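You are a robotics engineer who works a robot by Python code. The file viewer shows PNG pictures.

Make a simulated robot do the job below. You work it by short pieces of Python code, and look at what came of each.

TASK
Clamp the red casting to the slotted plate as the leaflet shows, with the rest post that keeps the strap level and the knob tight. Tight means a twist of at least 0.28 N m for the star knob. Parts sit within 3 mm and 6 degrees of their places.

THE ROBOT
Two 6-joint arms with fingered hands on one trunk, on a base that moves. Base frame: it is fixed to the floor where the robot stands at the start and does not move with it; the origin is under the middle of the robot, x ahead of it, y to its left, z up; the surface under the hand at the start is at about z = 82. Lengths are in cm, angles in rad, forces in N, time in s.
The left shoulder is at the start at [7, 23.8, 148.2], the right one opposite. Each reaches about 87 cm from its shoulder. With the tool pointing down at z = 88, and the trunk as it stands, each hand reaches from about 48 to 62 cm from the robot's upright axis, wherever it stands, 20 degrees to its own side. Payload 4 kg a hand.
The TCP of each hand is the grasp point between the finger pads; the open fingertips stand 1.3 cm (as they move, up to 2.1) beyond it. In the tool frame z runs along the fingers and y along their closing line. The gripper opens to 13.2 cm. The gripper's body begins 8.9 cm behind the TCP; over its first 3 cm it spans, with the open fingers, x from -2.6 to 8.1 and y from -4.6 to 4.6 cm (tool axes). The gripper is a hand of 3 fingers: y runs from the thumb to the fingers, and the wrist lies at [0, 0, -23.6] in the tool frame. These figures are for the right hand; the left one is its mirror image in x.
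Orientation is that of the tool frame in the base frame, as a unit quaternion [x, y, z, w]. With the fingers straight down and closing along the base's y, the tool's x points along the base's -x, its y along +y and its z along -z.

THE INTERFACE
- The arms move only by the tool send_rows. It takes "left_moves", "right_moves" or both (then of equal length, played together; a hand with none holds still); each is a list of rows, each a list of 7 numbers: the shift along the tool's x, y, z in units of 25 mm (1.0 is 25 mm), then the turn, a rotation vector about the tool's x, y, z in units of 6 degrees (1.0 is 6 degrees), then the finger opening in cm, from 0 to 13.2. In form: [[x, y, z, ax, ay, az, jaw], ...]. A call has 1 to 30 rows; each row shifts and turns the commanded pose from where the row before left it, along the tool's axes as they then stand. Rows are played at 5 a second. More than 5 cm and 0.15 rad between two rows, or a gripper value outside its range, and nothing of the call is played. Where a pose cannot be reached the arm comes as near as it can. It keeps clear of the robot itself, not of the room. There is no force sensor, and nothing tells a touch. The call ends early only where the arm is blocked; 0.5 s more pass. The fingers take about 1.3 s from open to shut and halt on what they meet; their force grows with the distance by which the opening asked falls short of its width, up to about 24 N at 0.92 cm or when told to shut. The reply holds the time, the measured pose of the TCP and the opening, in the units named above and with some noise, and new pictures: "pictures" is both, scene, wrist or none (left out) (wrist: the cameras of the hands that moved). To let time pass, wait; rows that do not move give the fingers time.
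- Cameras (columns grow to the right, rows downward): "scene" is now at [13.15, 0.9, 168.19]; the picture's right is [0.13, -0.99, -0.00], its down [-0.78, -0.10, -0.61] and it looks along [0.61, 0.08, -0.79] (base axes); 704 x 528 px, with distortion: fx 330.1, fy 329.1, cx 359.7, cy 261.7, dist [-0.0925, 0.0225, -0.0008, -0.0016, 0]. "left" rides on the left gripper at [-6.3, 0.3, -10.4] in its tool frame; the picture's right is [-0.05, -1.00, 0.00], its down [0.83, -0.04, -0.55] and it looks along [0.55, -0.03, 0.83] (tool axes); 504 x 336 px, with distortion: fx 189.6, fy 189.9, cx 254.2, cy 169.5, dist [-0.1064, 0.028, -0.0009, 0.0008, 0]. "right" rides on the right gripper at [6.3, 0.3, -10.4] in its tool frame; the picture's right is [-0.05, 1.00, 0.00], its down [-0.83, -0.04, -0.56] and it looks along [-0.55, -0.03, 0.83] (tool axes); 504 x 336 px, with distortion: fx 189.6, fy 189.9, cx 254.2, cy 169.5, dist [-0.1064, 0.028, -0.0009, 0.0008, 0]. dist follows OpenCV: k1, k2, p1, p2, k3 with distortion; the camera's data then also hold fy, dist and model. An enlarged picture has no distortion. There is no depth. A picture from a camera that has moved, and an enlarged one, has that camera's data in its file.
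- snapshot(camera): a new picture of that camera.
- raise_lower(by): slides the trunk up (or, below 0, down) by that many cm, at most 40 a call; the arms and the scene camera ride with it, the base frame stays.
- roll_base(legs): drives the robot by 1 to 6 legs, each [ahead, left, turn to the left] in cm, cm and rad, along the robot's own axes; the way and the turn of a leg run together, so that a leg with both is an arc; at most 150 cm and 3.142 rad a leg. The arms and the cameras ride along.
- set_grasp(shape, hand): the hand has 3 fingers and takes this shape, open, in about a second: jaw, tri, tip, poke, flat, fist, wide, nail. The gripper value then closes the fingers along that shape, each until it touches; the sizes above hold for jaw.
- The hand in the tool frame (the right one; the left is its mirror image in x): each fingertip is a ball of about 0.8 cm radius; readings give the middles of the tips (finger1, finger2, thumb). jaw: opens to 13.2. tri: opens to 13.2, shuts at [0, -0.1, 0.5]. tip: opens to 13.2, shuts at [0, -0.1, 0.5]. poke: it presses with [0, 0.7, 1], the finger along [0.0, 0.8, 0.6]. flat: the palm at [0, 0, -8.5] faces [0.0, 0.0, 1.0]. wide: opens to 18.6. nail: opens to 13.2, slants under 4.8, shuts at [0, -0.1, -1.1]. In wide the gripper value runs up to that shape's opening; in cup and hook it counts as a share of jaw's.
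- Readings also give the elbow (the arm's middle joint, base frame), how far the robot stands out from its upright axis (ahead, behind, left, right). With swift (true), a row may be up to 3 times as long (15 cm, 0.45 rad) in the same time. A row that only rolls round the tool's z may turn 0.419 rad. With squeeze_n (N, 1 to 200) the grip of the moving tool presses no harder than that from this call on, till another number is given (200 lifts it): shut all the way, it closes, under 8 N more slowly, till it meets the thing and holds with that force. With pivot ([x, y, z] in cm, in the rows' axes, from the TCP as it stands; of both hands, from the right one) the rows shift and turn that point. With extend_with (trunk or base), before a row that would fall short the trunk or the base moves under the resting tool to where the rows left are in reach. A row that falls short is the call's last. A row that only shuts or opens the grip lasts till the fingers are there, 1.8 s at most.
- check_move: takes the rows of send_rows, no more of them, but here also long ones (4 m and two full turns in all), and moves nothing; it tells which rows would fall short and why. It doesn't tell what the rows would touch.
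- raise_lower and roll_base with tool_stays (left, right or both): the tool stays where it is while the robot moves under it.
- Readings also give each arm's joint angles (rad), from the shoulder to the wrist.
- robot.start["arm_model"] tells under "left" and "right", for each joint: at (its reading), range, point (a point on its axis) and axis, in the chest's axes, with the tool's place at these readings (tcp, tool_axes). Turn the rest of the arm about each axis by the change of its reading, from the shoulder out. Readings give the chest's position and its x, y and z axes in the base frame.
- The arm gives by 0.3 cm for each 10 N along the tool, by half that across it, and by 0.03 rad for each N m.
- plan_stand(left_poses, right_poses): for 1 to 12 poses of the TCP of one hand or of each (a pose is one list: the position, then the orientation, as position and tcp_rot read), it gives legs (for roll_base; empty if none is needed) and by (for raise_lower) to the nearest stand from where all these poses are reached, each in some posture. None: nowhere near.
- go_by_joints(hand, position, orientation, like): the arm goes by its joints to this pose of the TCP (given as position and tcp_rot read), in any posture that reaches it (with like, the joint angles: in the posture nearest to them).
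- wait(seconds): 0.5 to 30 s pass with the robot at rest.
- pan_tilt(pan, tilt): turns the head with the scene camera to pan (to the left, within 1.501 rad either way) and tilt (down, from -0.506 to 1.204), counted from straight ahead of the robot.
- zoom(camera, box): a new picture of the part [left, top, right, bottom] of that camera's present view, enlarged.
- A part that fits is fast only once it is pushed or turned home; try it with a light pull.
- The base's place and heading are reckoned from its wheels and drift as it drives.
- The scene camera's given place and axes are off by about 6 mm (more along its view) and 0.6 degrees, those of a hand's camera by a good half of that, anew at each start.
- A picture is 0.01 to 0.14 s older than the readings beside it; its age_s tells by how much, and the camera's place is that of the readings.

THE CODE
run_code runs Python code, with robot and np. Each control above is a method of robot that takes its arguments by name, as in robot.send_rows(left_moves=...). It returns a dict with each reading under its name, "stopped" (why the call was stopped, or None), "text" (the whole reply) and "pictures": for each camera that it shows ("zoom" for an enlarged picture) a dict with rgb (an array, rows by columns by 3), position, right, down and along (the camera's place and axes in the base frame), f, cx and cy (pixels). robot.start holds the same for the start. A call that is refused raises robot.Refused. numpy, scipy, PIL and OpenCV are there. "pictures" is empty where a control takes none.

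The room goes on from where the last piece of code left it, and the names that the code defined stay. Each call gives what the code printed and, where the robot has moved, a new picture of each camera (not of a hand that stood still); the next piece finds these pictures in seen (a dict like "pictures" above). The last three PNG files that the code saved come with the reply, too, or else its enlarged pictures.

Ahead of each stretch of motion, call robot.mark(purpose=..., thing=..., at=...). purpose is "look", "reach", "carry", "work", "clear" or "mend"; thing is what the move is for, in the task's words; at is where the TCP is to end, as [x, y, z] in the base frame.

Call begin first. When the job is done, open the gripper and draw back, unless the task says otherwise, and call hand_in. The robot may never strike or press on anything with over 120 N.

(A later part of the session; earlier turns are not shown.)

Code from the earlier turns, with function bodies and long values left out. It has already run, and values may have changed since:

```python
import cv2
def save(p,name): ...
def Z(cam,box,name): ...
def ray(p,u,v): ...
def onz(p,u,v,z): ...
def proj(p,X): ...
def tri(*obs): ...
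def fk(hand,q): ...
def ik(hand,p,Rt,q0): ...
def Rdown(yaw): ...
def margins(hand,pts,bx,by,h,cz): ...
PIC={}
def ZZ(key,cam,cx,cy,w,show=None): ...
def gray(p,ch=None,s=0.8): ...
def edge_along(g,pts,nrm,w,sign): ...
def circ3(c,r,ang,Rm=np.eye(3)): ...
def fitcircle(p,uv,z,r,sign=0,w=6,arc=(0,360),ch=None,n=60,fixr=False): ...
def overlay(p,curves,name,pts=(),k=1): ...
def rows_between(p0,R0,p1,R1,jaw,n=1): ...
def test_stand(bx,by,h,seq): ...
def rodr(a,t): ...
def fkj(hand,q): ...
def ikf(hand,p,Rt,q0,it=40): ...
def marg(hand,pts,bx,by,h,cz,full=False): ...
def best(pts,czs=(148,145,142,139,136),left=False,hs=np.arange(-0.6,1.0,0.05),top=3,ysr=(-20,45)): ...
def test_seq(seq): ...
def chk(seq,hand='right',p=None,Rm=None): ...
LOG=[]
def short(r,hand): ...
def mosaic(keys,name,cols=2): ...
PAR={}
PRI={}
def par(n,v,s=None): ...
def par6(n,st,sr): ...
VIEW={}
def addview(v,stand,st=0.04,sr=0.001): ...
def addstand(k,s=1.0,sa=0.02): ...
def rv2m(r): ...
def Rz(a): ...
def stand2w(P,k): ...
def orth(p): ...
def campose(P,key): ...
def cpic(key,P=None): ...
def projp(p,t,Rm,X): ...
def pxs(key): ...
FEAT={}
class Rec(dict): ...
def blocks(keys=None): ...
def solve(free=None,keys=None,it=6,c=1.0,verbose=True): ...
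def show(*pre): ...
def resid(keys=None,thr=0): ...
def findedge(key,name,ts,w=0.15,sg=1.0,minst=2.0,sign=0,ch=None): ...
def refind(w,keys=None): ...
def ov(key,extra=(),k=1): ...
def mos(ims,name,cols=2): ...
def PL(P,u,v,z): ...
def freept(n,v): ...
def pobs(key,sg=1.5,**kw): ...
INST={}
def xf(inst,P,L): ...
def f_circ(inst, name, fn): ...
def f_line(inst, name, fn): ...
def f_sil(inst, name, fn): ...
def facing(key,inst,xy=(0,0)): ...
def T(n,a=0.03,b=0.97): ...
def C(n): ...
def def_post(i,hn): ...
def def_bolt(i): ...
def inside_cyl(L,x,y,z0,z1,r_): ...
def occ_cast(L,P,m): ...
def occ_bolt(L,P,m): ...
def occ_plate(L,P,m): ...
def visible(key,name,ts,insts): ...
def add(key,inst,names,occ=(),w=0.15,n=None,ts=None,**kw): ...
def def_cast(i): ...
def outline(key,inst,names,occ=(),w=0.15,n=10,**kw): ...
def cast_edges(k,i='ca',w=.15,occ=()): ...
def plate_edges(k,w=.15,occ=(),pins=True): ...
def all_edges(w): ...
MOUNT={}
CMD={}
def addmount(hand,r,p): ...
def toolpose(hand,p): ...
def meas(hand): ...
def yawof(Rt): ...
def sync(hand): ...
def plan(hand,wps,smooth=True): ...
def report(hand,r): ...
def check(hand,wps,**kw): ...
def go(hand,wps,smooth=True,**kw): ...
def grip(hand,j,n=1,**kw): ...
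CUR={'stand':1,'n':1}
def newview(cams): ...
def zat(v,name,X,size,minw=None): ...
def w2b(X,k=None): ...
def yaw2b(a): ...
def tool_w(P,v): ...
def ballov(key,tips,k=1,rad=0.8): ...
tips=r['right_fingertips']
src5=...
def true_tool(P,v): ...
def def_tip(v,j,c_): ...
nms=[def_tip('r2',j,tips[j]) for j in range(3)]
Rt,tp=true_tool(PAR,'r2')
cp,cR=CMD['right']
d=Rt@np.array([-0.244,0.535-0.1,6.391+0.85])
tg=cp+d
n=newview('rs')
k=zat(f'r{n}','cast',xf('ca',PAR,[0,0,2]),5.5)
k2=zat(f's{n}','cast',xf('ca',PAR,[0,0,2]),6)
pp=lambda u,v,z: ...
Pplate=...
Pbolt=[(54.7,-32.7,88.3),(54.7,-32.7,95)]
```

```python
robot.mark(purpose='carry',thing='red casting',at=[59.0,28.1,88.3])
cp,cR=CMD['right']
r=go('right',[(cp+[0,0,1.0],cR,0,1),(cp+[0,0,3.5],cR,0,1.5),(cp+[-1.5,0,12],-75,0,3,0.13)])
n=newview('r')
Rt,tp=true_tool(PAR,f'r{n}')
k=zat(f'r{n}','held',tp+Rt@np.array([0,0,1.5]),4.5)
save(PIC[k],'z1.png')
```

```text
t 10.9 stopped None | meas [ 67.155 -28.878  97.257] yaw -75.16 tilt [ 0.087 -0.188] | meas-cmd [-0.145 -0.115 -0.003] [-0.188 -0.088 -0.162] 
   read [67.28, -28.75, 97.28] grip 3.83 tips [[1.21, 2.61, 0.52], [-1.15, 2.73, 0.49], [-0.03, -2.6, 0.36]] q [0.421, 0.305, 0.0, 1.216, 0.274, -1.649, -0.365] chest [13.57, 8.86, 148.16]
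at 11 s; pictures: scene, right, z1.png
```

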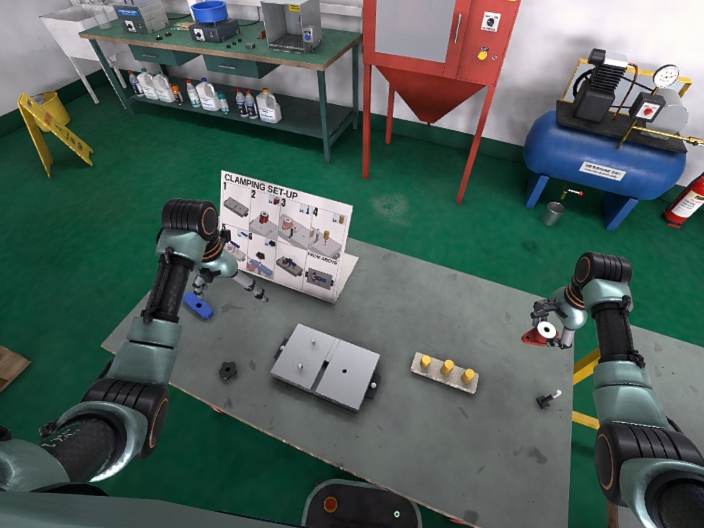

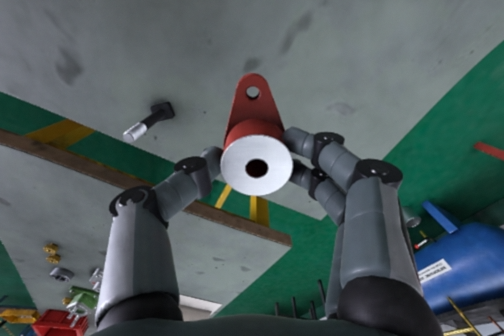

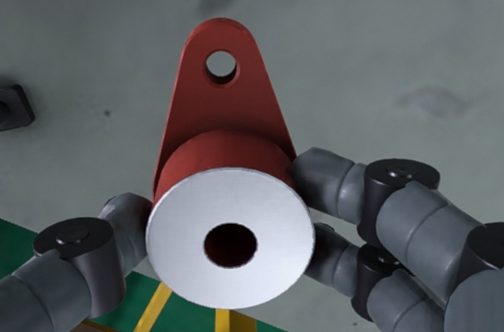

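```python
src6=r'''
def held(g,n,c='r'):
    nm=f'{g}{n}'
    def f(P):
        Rt,tp=true_tool(P,f'{c}{n}')
        return Rt@rv2m([P[g+'.rx'],P[g+'.ry'],0])@np.diag([-1.,1,-1])@Rz(P[g+'.a']),tp+Rt@np.array([P[g+'.x'],P[g+'.y'],P[g+'.z']])
    INST[nm]=f;return nm
def init_grasp(g,inst,v,st=0.3,sr=0.05):
    Rt,tp=true_tool(PAR,v);Ro,to=INST[inst](PAR);L=(to-tp)@Rt;Rr=np.diag([-1.,1,-1])@Rt.T@Ro
    for c,x in zip('xyz',L): par(f'{g}.{c}',x,st)
    par(g+'.a',np.arctan2(Rr[1,0],Rr[0,0]),0.2);par(g+'.rx',0,sr);par(g+'.ry',0,sr)
def bolt_edges(k,i='bo',w=.1,occ=()):
    add(k,i,'top thr',occ,w=min(w,.1),n=20);add(k,i,'silL silR',occ,w=min(w,.1),n=10);outline(k,i,'ypt ymt xpt xmt ypb ymb xpb xmb',occ,w=w,n=8)
'''
exec(src6)
addview('s4',1);PIC['s4_full']=robot.snapshot(camera='scene')['pictures']['scene']
solve();init_grasp('H','ca','r3');show('H.')
h4=held('H',4);def_cast(h4)
kb=zat('r4','bolt',xf('bo',PAR,[[0,0,0],[0,0,9]]),2.2)
ks=zat('s4','held',xf(h4,PAR,[0,0,2]),5.5);kp=zat('s4','plate',xf('pl',PAR,[0,0,0]),12.5)
ce=[h4+':'+x for x in ('top','bore','hs','hl','est','elt','fspt','fsmt')]
mos([ov('r4_held',ce,1.4),ov(ks,ce),ov(kb,['bo:top','bo:thr','bo:silL','bo:silR','bo:ypt','bo:ymt','bo:xpt','bo:xmt','bo:xpb'],1.4)],'z1.png')
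r=robot.roll_base(legs=[[-10.84,13.66,0.56]]);LOG.append(r);short(r,'right')
```

```text
solve: params 148 cost 456.2 iters 4 step 0.0005
H.x=0.0274(0) H.y=0.0806(0) H.z=2.95(0) H.a=0.0034(0) H.rx=0(0) H.ry=0(0)
t 13.5 stopped None | pos [64.69, 14.85, 97.36] rot [0.372, 0.928, 0.0, 0.0] grip 0.0 
 tips [[1.18, 0.28, 0.36], [-1.17, 0.22, 0.37], [0.01, -0.06, 0.24]] q [0.424, 0.307, 0.0, 1.211, 0.279, -1.649, -0.37] 
 base [-1.17, 18.93, 0.546] chest [-0.62, 19.3, 148.12]
at 14 s; pictures: scene, right, left, z1.png
```

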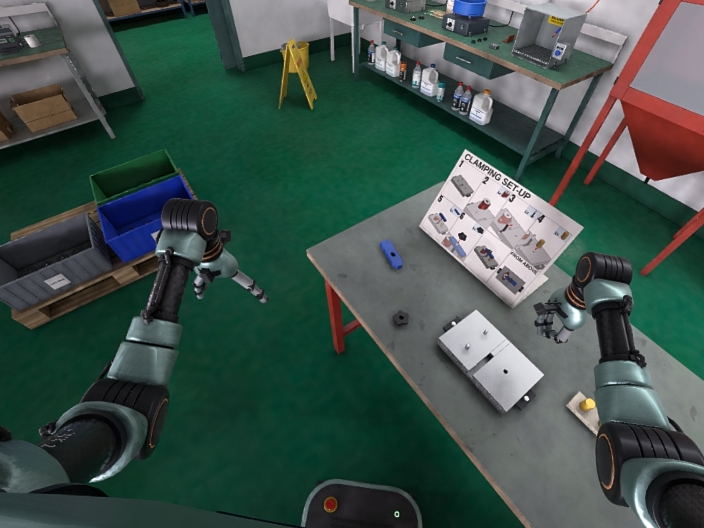

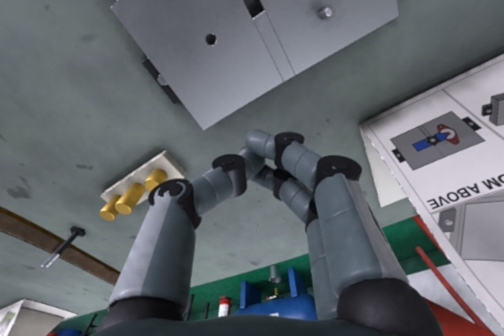

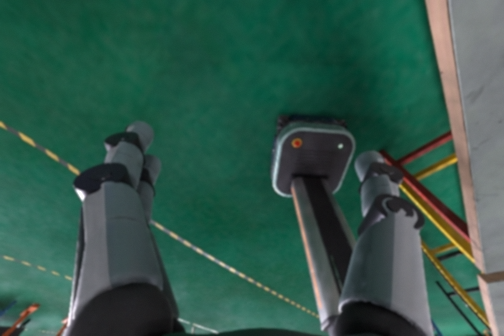

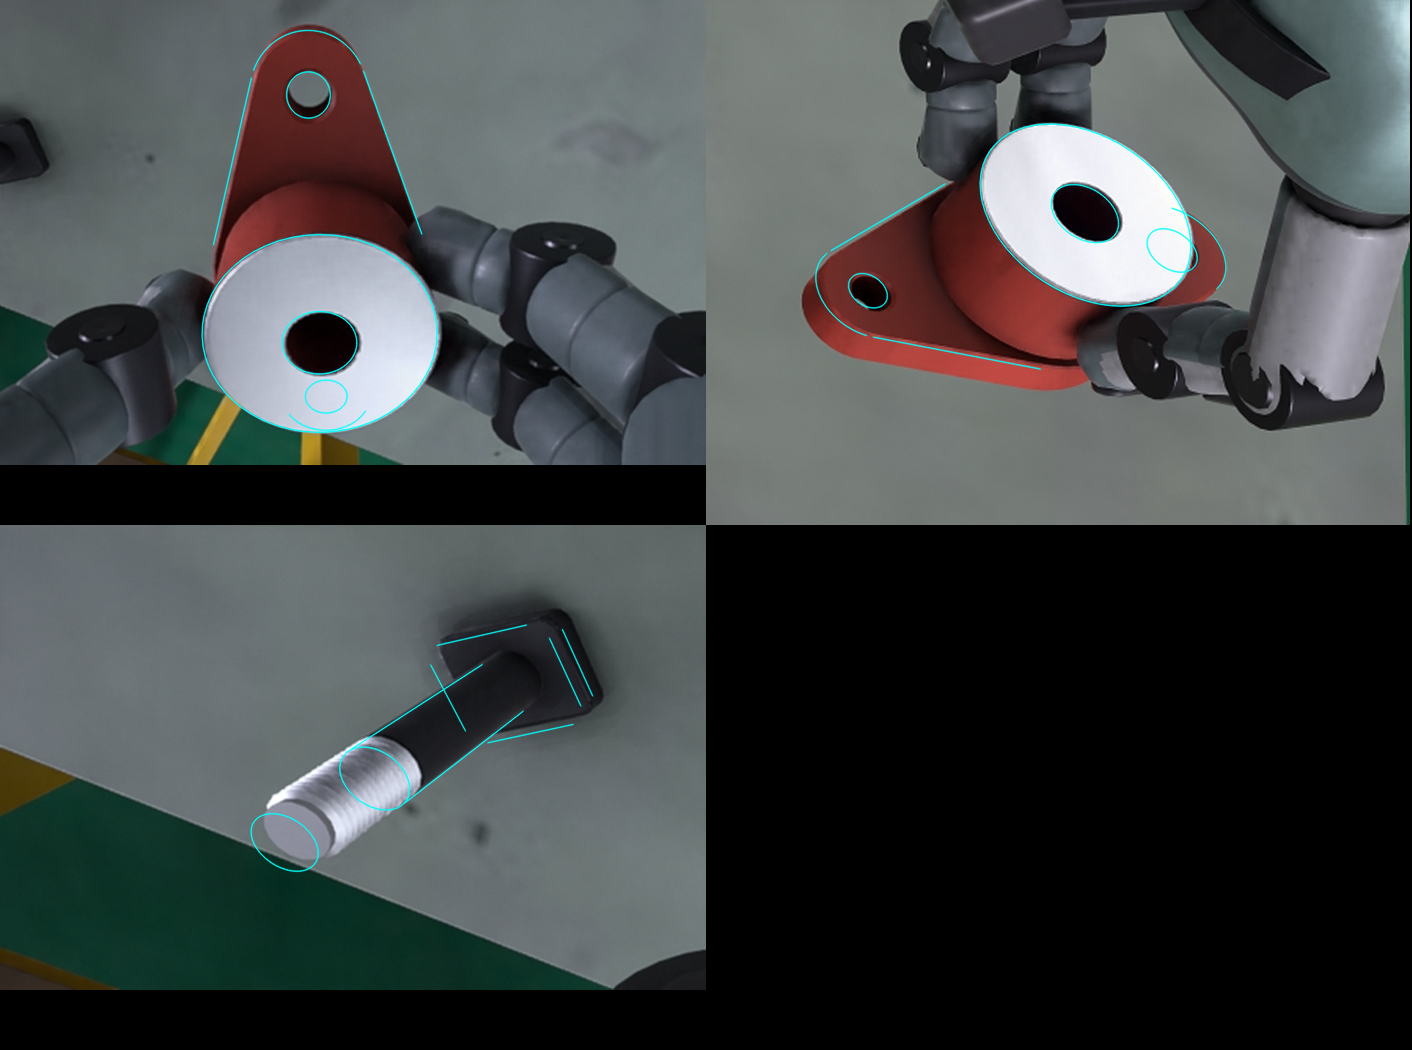

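```python
print(r['text'])
PIC['x_afterdrive_r']=seen['right'];PIC['x_afterdrive_s']=seen['scene']
robot.mark(purpose='mend',thing='red casting',at=[64.7,14.9,97.4])
r=robot.pan_tilt(pan=-0.75,tilt=0.95);LOG.append(r)
save(robot.zoom(camera='right',box=[0,150,250,336])['pictures']['zoom'],'z1.png')
```

```text
clock: 13.5
left_position: [23.85, 76.07, 104.13]
left_tcp_rot: [-0.269, 0.963, 0.0, -0.001]
left_grip_width: 13.19
left_shape: jaw
left_fingertips: [[-1.24, 7.38, 0.43], [1.17, 7.36, 0.47], [-0.04, -7.47, 0.4]]
left_joint angles: [0.333, 0.344, 0.0, 1.557, 0.34, -1.892, 1.566]
left_elbow: [-2.42, 58.77, 120.58]
right_position: [64.69, 14.85, 97.36]
right_tcp_rot: [0.372, 0.928, 0.0, 0.0]
right_grip_width: 0.0
right_shape: jaw
right_fingertips: [[1.18, 0.28, 0.36], [-1.17, 0.22, 0.37], [0.01, -0.06, 0.24]]
right_joint angles: [0.424, 0.307, 0.0, 1.211, 0.279, -1.649, -0.37]
right_elbow: [35.53, 2.15, 121.64]
trunk travel left (down, up): [-92.7, 1.3]
robot x, y, heading: [-1.17, 18.93, 0.546]
stands out: [59.6, 27.0, 44.1, 41.7]
chest position: [-0.62, 19.3, 148.12]
chest axes: [[0.8549, 0.5187, -0.0025], [-0.5187, 0.8549, -0.0001], [0.0021, 0.0014, 1.0]]
head pan, tilt: [0.129, 0.908]
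at 18 s; pictures: scene, z1.png
```

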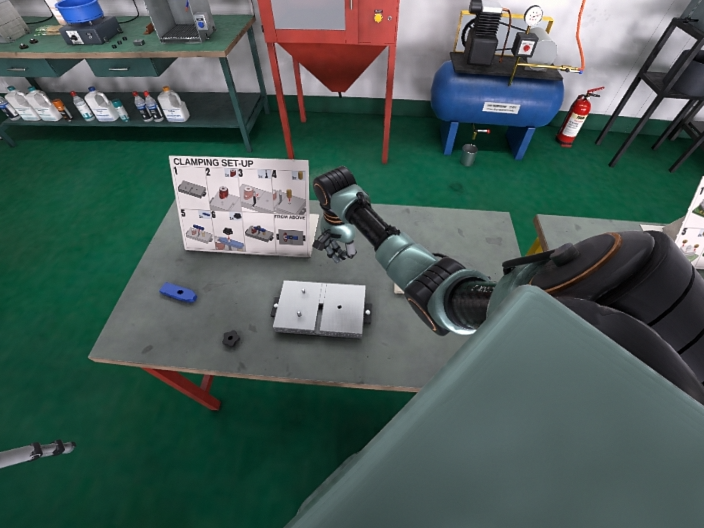

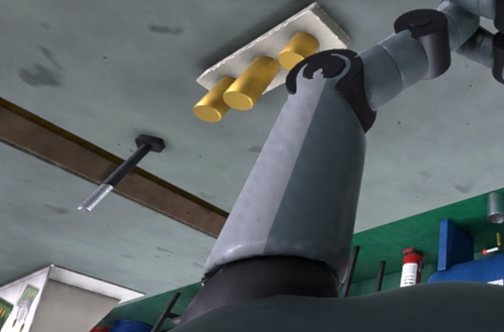

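```python
addstand(2,1.0,0.02);CUR['stand']=2
n=newview('rs');print(n)
def topdown(key,x0=20,x1=110,y0=-60,y1=50,z=83,s=6):
    X,Y=np.meshgrid(np.arange(x1,x0,-1/s),np.arange(y1,y0,-1/s),indexing='ij');q=cpic(key)
    Wp=np.c_[X.ravel(),Y.ravel(),np.full(X.size,z)];U=proj(q,Wp).astype(np.float32)
    c=(Wp-q['position']);bad=(c@q['along'])/np.linalg.norm(c,axis=1)<0.45;U[bad]=-10
    U=U.reshape(X.shape+(2,));return cv2.remap(q['rgb'],U[...,0],U[...,1],cv2.INTER_LINEAR)
mos([topdown(f'r{n}_full'),topdown(f's{n}_full'),topdown('s1_full')],'z1.png')
save(PIC[f'r{n}_full'],'z2.png')
```

```text
5
at 20 s; pictures: z1.png, z2.png
```

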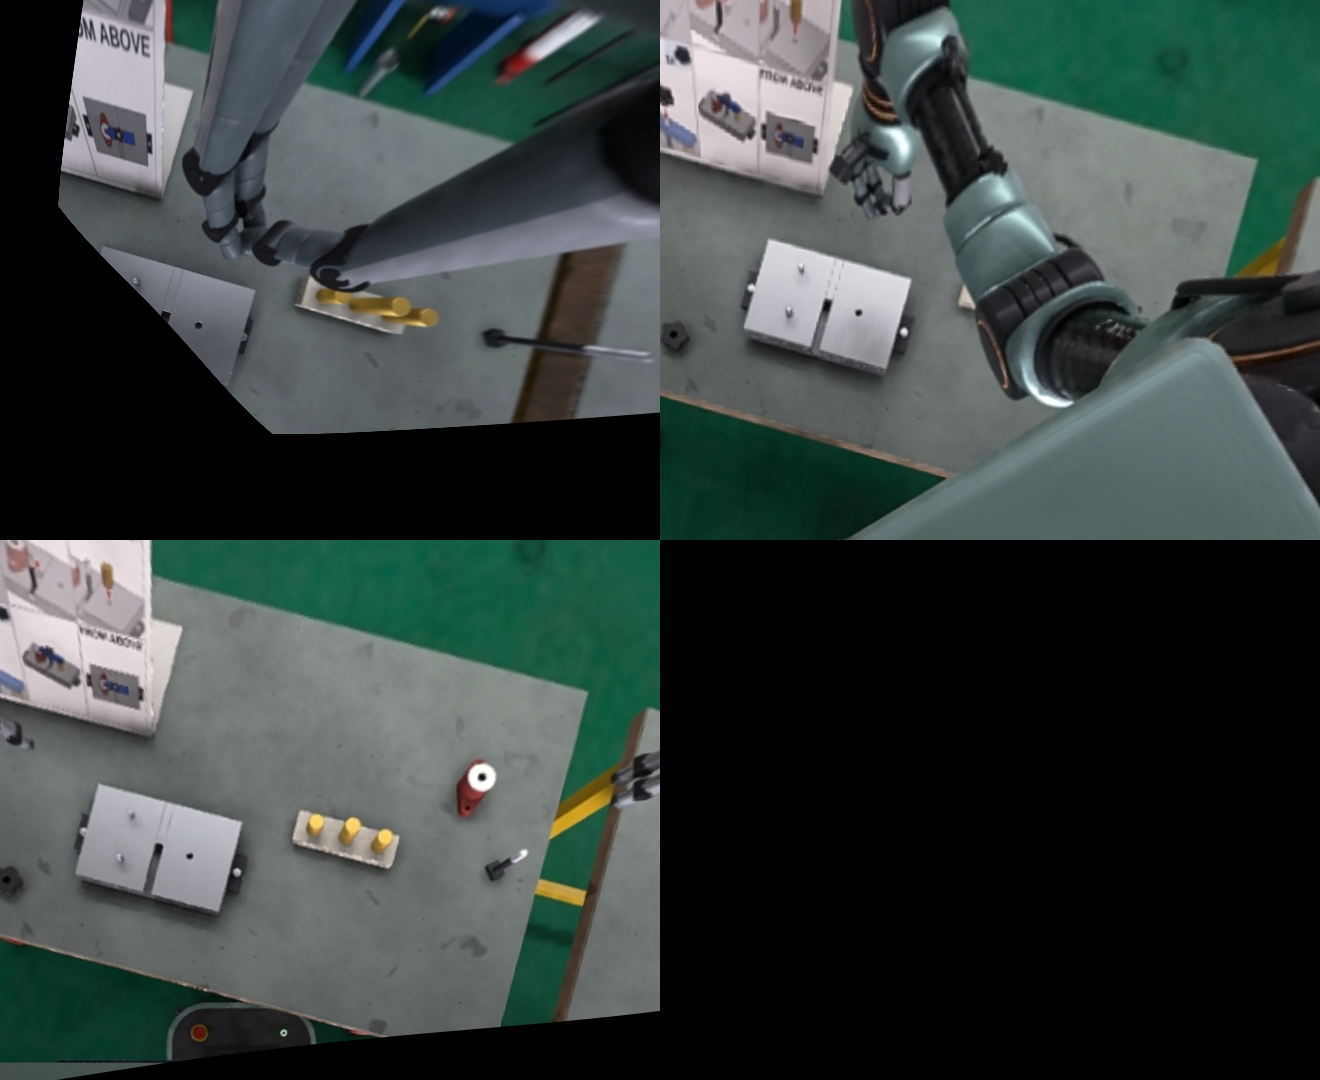

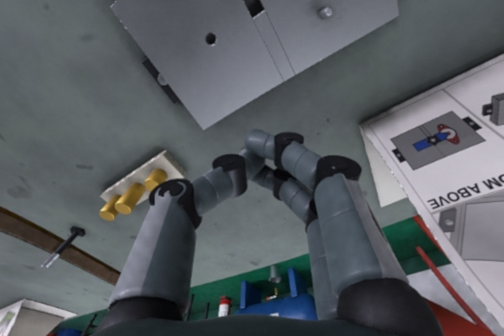

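```python
k=zat('s5','plate',xf('pl',PAR,[0,0,0]),12.5)
ZZ('r5_plateA','right',200,65,190);ZZ('r5_plateB','right',310,60,190);ZZ('r5_posts','right',135,190,90);ZZ('r5_bolt','right',62,247,64)
sync('right');print(CMD['right'][0],yawof(CMD['right'][1]))
robot.mark(purpose='mend',thing='red casting',at=[63,2,102])
r=go('right',[([63,2,102],-60,8,3)])
```

```text
[64.555 15.014 97.258] -43.700951100950924
t 27.9 stopped None | meas [ 63.06    1.652 102.272] yaw -59.99 tilt [ 0.186 -0.179] | meas-cmd [ 0.06  -0.348  0.272] [-0.179 -0.185  0.009] 
   read [63.12, 1.63, 102.13] grip 7.9 tips [[1.21, 4.79, 0.5], [-1.1, 4.73, 0.47], [0.0, -4.91, 0.44]] q [0.168, 0.707, 0.0, 1.499, 0.696, -1.682, -0.026] chest [-0.74, 19.17, 148.11]
at 28 s; pictures: scene, right, 108_zoom.png, 109_zoom.png, 110_zoom.png
```

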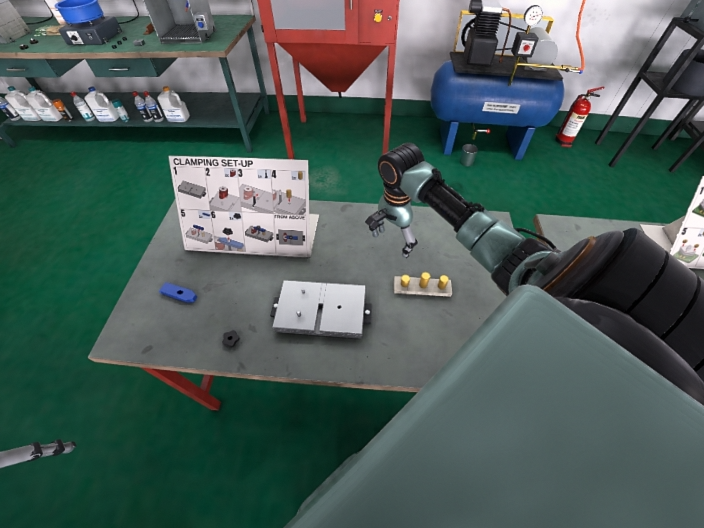

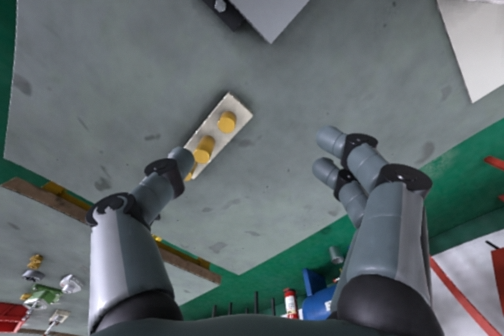

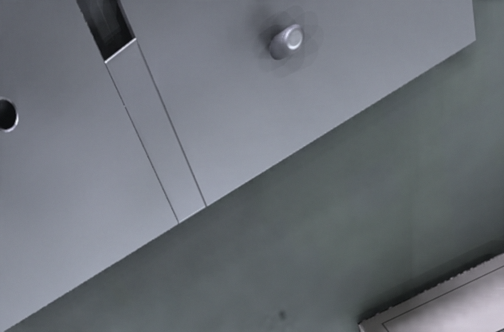

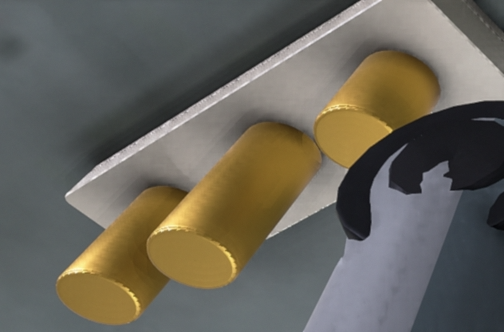

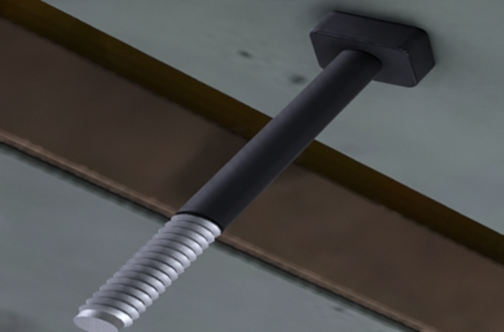

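```python
n=newview('rs');print(n)
mos([topdown(f'r{n}_full'),topdown(f's{n}_full'),topdown('r5_full'),topdown('s5_full')],'z1.png')
a=robot.zoom(camera='right',box=[0,170,250,336])['pictures']['zoom']['rgb'];b=robot.zoom(camera='right',box=[130,170,380,336])['pictures']['zoom']['rgb']
c_=robot.zoom(camera='scene',box=[440,100,704,298])['pictures']['zoom']['rgb'];d_=robot.zoom(camera='scene',box=[220,40,484,238])['pictures']['zoom']['rgb']
mos([a,b,c_,d_],'z2.png')
```

```text
6
at 28 s; pictures: z1.png, z2.png
```

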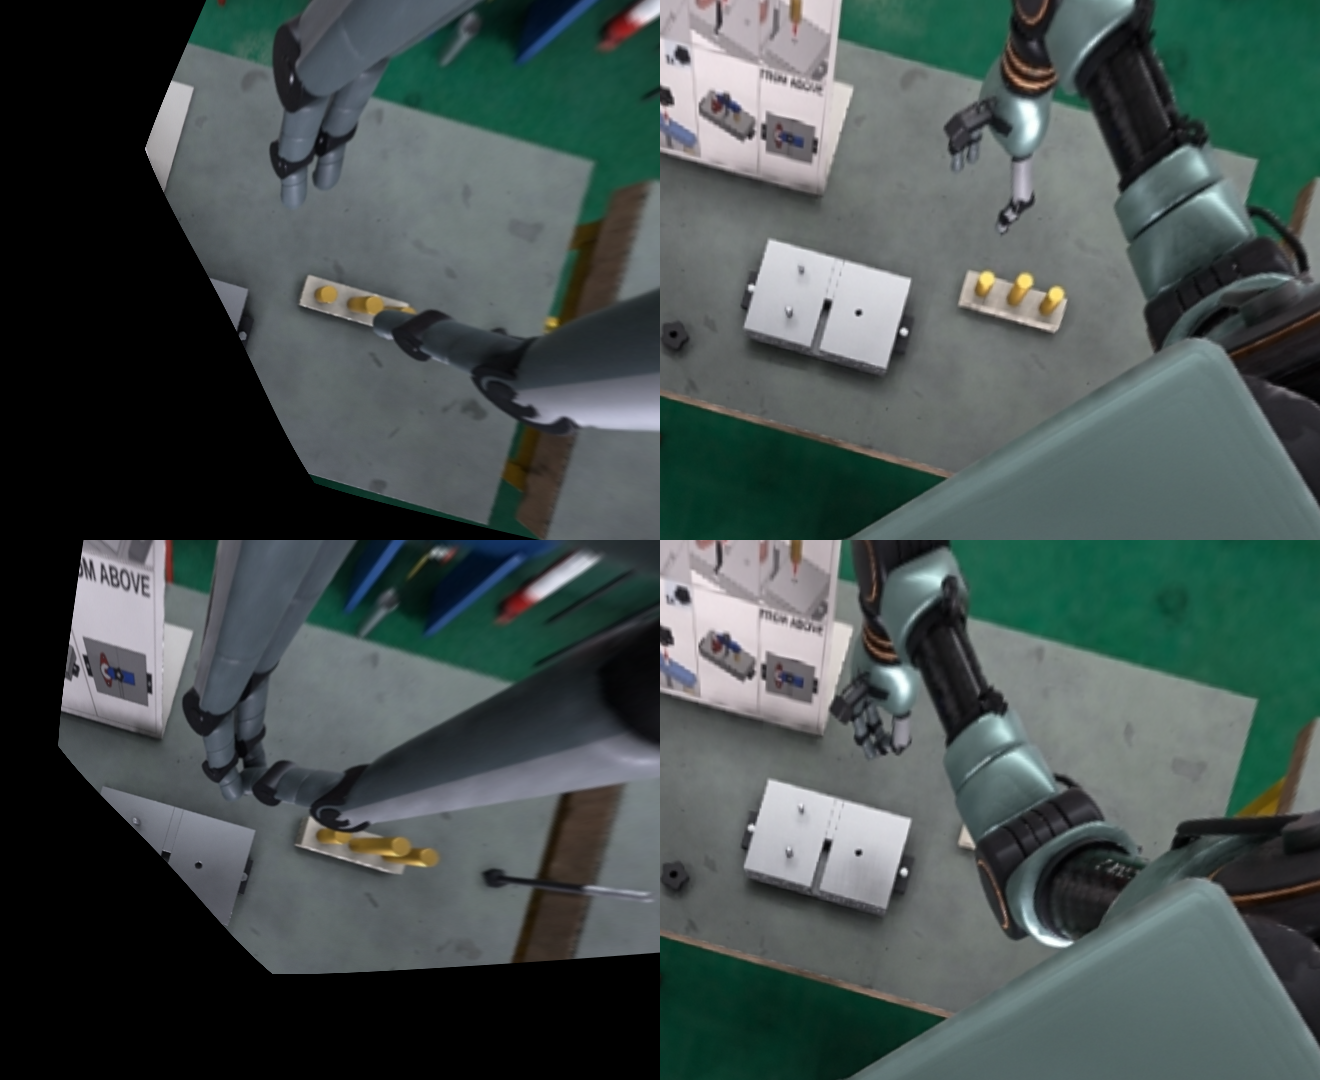

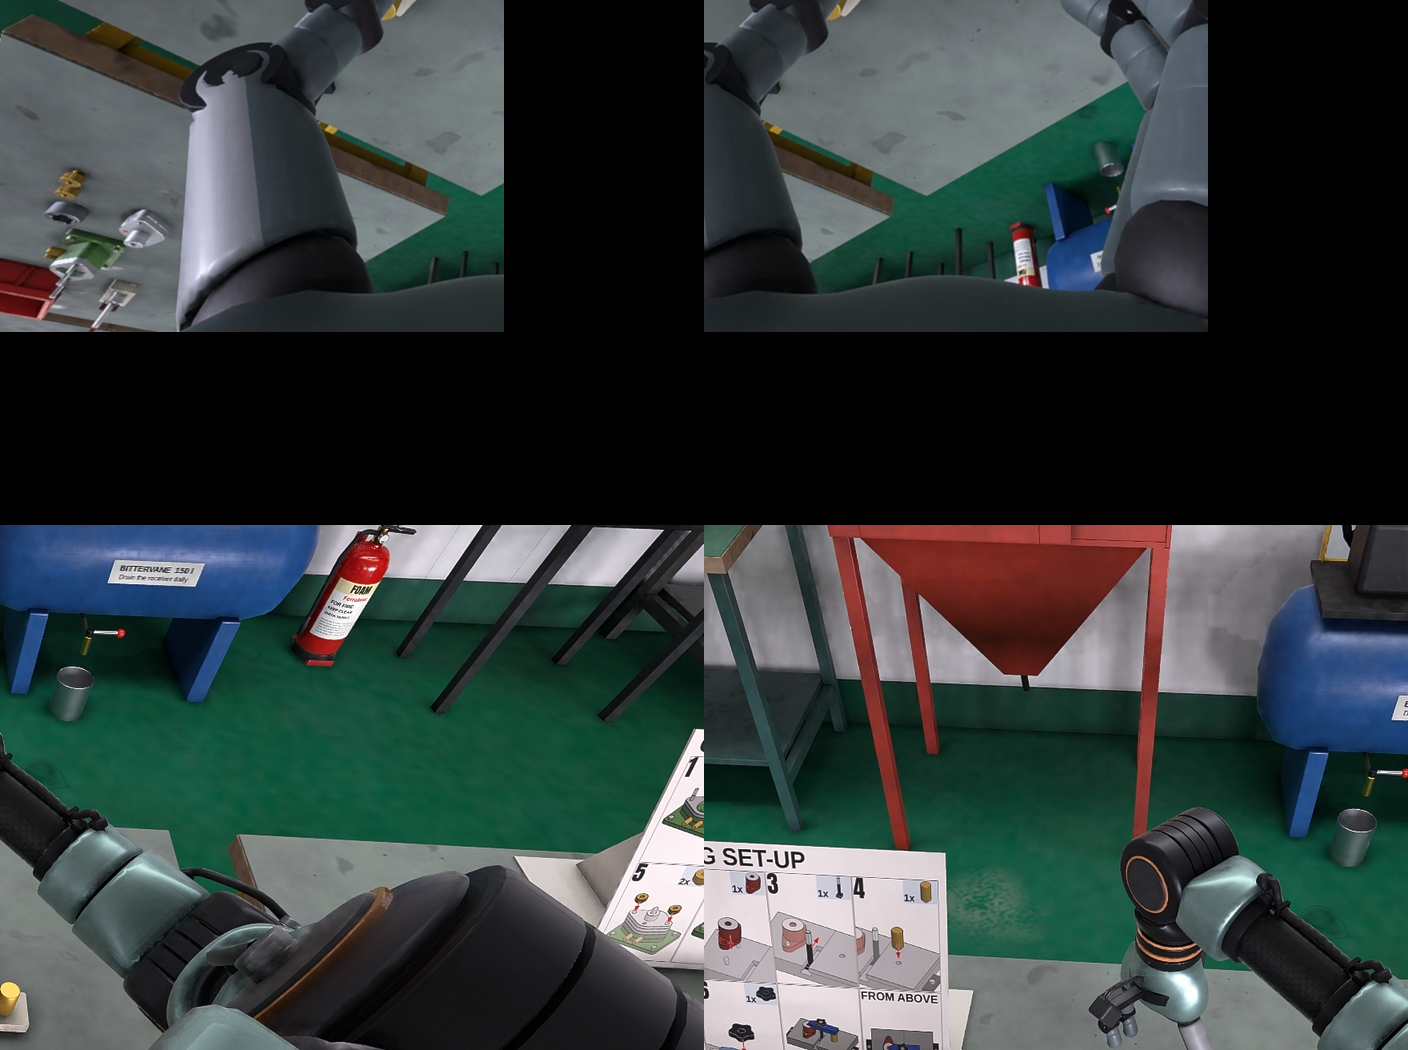

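```python
addview('l6',2);PIC['l6_full']=robot.snapshot(camera='left')['pictures']['left']
addview('s50',2);PIC['s50_full']=PIC['x_afterdrive_s']
kw=dict(x0=-80,x1=220,y0=-170,y1=150,z=2,s=2)
mos([topdown('l6_full',**kw),topdown('s6_full',**kw),topdown('r6_full',**kw),topdown('s50_full',**kw)],'z1.png')
a=robot.zoom(camera='left',box=[300,100,504,336])['pictures']['zoom']['rgb'];b=robot.zoom(camera='left',box=[250,0,504,170])['pictures']['zoom']['rgb']
c_=robot.zoom(camera='scene',box=[100,330,430,528])['pictures']['zoom']['rgb'];d_=robot.zoom(camera='scene',box=[140,140,360,300])['pictures']['zoom']['rgb']
mos([a,b,c_,d_],'z2.png')
```

```text
at 28 s; pictures: z1.png, z2.png
```

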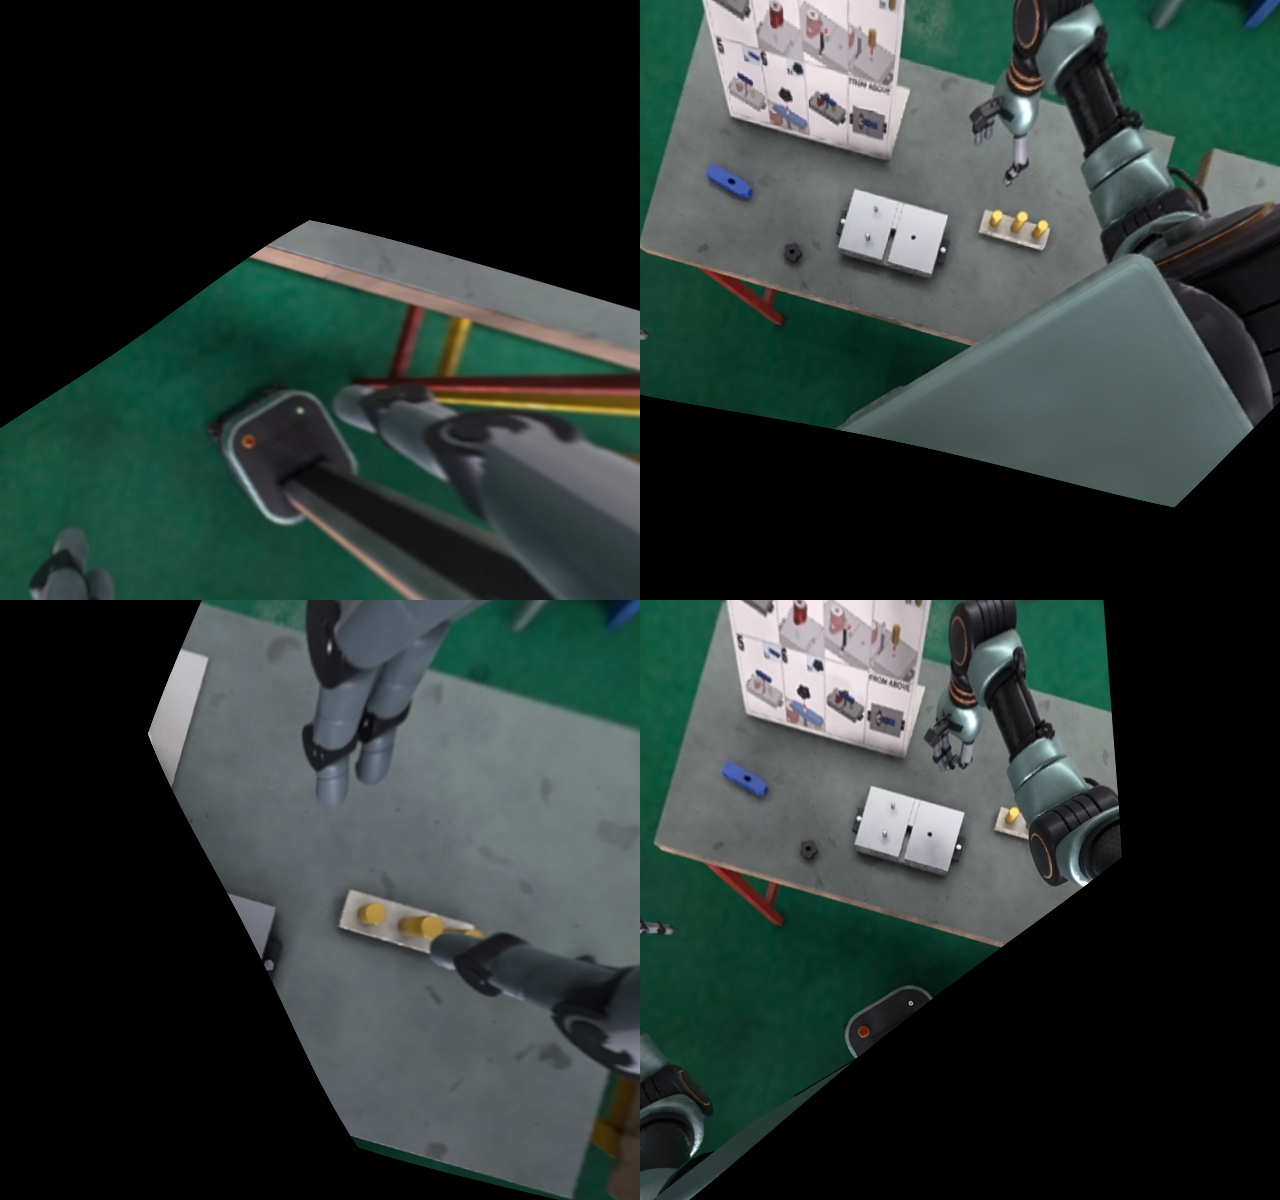

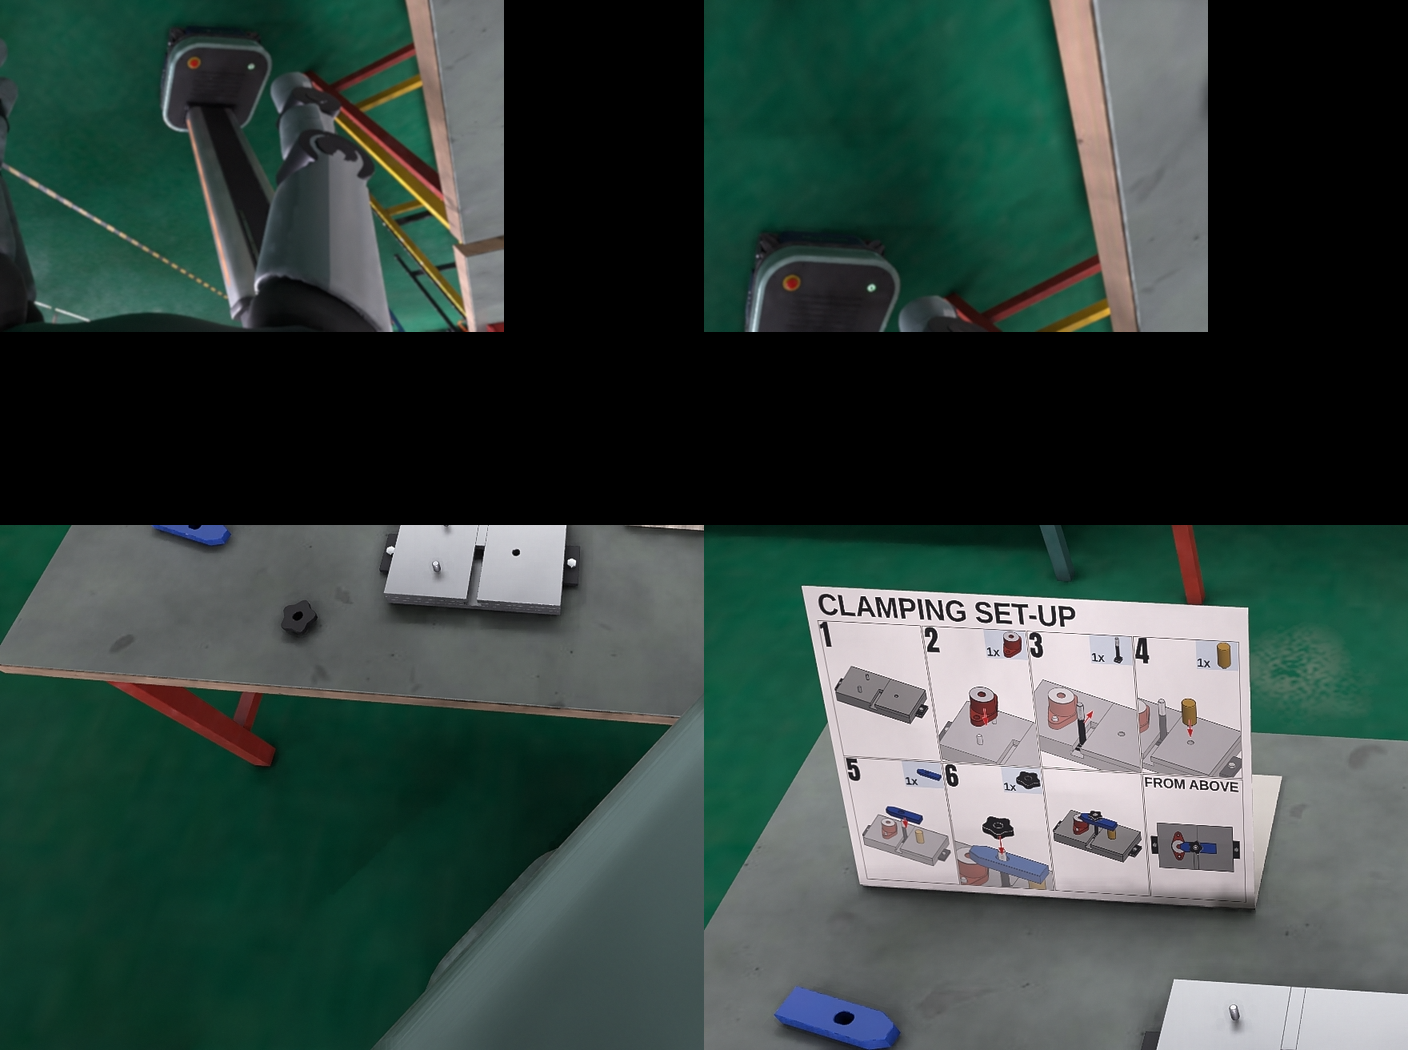

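```python
sync('left');print(CMD['left'][0],yawof(CMD['left'][1]))
def Rlook(dirdeg,tilt):
    a,t=np.radians(dirdeg),np.radians(tilt);z=np.array([np.sin(t)*np.cos(a),np.sin(t)*np.sin(a),-np.cos(t)]);x=np.array([np.cos(t)*np.cos(a),np.cos(t)*np.sin(a),np.sin(t)])
    return np.c_[x,np.cross(z,x),z]
for wr,dd,tl in (((8,66,96),-45,35),((10,68,97),-55,30),((5,62,95),-50,40),((10,68,97),-60,20)):
    Rl=Rlook(dd,tl);tc=np.array(wr)+23.6*Rl[:,2];print(tc,'cam',tc+Rl@MOUNT['left'][0]);check('left',[(tc,Rl,13.2,4,0.145)])
```

```text
[ 23.817  75.847 104.205] 31.30170647407466
[17.572 56.428 76.668] cam [ 9.494 64.085 81.581]
13 rows: every row is in reach
[16.768 58.334 76.562] cam [10.412 66.892 82.426]
12 rows: every row is in reach
[14.751 50.379 76.921] cam [ 7.123 59.006 80.846]
13 rows: every row is in reach
[14.036 61.01  74.823] cam [ 9.04  69.067 82.449]
11 rows: every row is in reach
at 28 s; pictures: scene
```

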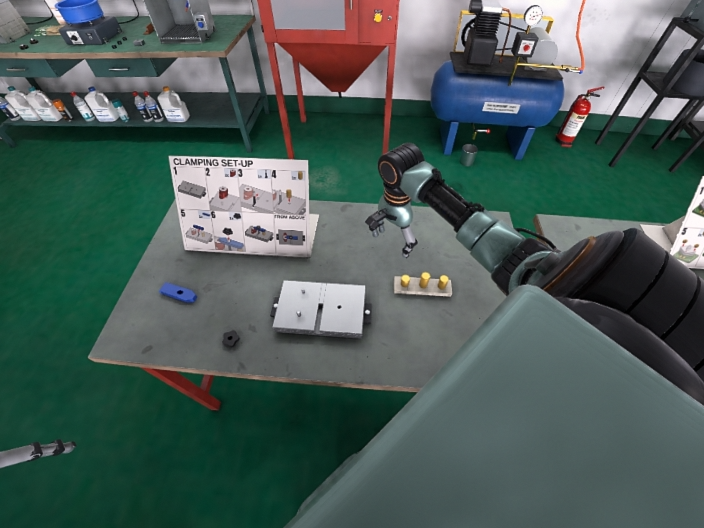

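```python
Rl=Rlook(-42,38);tc=np.array((8,66,95))+23.6*Rl[:,2]
robot.mark(purpose='mend',thing='red casting',at=[float(x) for x in tc])
r=go('left',[(tc,Rl,13.2,3.5,0.13)])
n=newview('l')
mos([topdown(f'l{n}_full',**kw),cv2.resize(PIC[f'l{n}_full']['rgb'],None,fx=1.8,fy=1.8,interpolation=cv2.INTER_CUBIC)],'z1.png')
```

```text
t 31.8 stopped None | meas [18.757 56.384 76.404] yaw 137.91 tilt [ 26.039 -23.388] | meas-cmd [-0.041  0.106  0.001] [ 0.289  0.207 -0.028] 
   read [18.84, 56.38, 76.29] grip 13.19 tips [[-1.24, 7.38, 0.43], [1.17, 7.36, 0.47], [-0.04, -7.47, 0.4]] q [-0.021, 0.22, 0.0, 0.911, 1.091, -0.995, 2.773] chest [-0.79, 19.15, 148.11]
at 32 s; pictures: scene, left, z1.png
```

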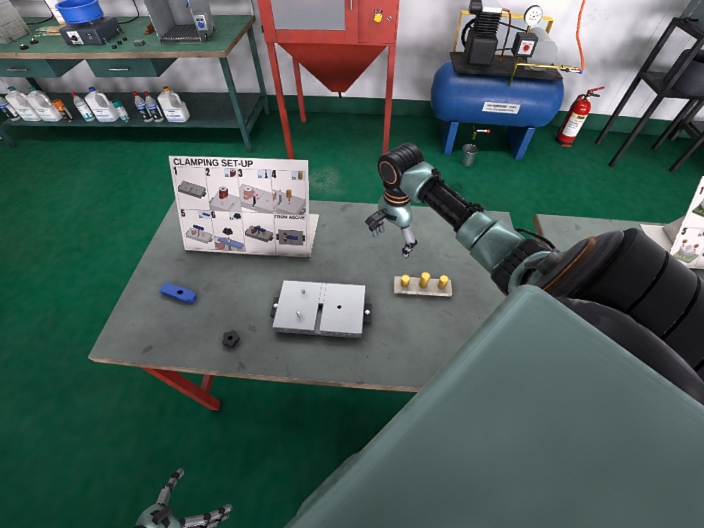

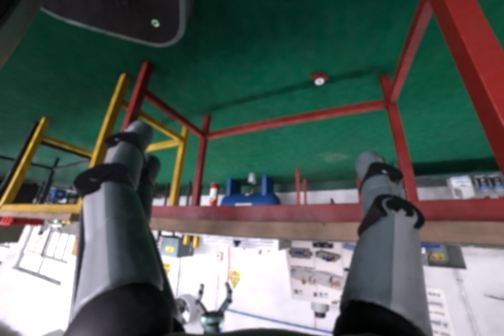

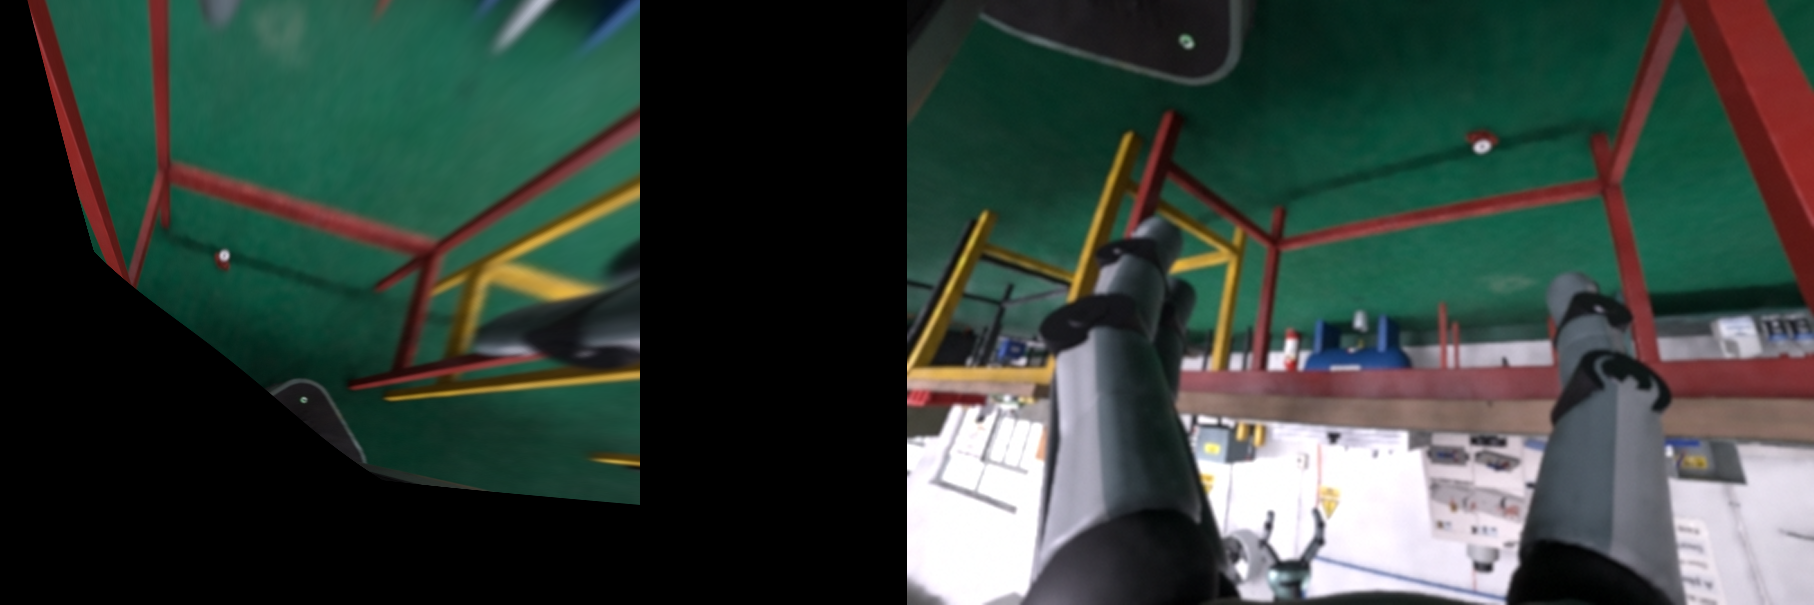

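```python
v=f'l{n}';q=cpic(v+'_full')
ZZ(v+'_cast','left',319,79,50)
a=ZZ(v+'_frameR','left',390,110,200);b=ZZ(v+'_apron','left',260,215,200);c_=ZZ(v+'_frameL','left',170,110,200)
print('casting top',onz(q,319.5,81,4))
for nm,uv in dict(rearL=(384,74),rearR=(207,115),frontR=(148,62)).items(): print(nm,onz(q,*uv,0))
mos([cv2.resize(i['rgb'],None,fx=1.4,fy=1.4,interpolation=cv2.INTER_CUBIC) for i in (PIC[v+'_cast'],a,b,c_)],'z1.png')
```

```text
casting top [90.431 38.864  4.   ]
rearL [109.226  68.056   0.   ]
rearR [ 77.418 -40.906   0.   ]
frontR [ 27.351 -26.522   0.   ]
at 32 s; pictures: z1.png
```

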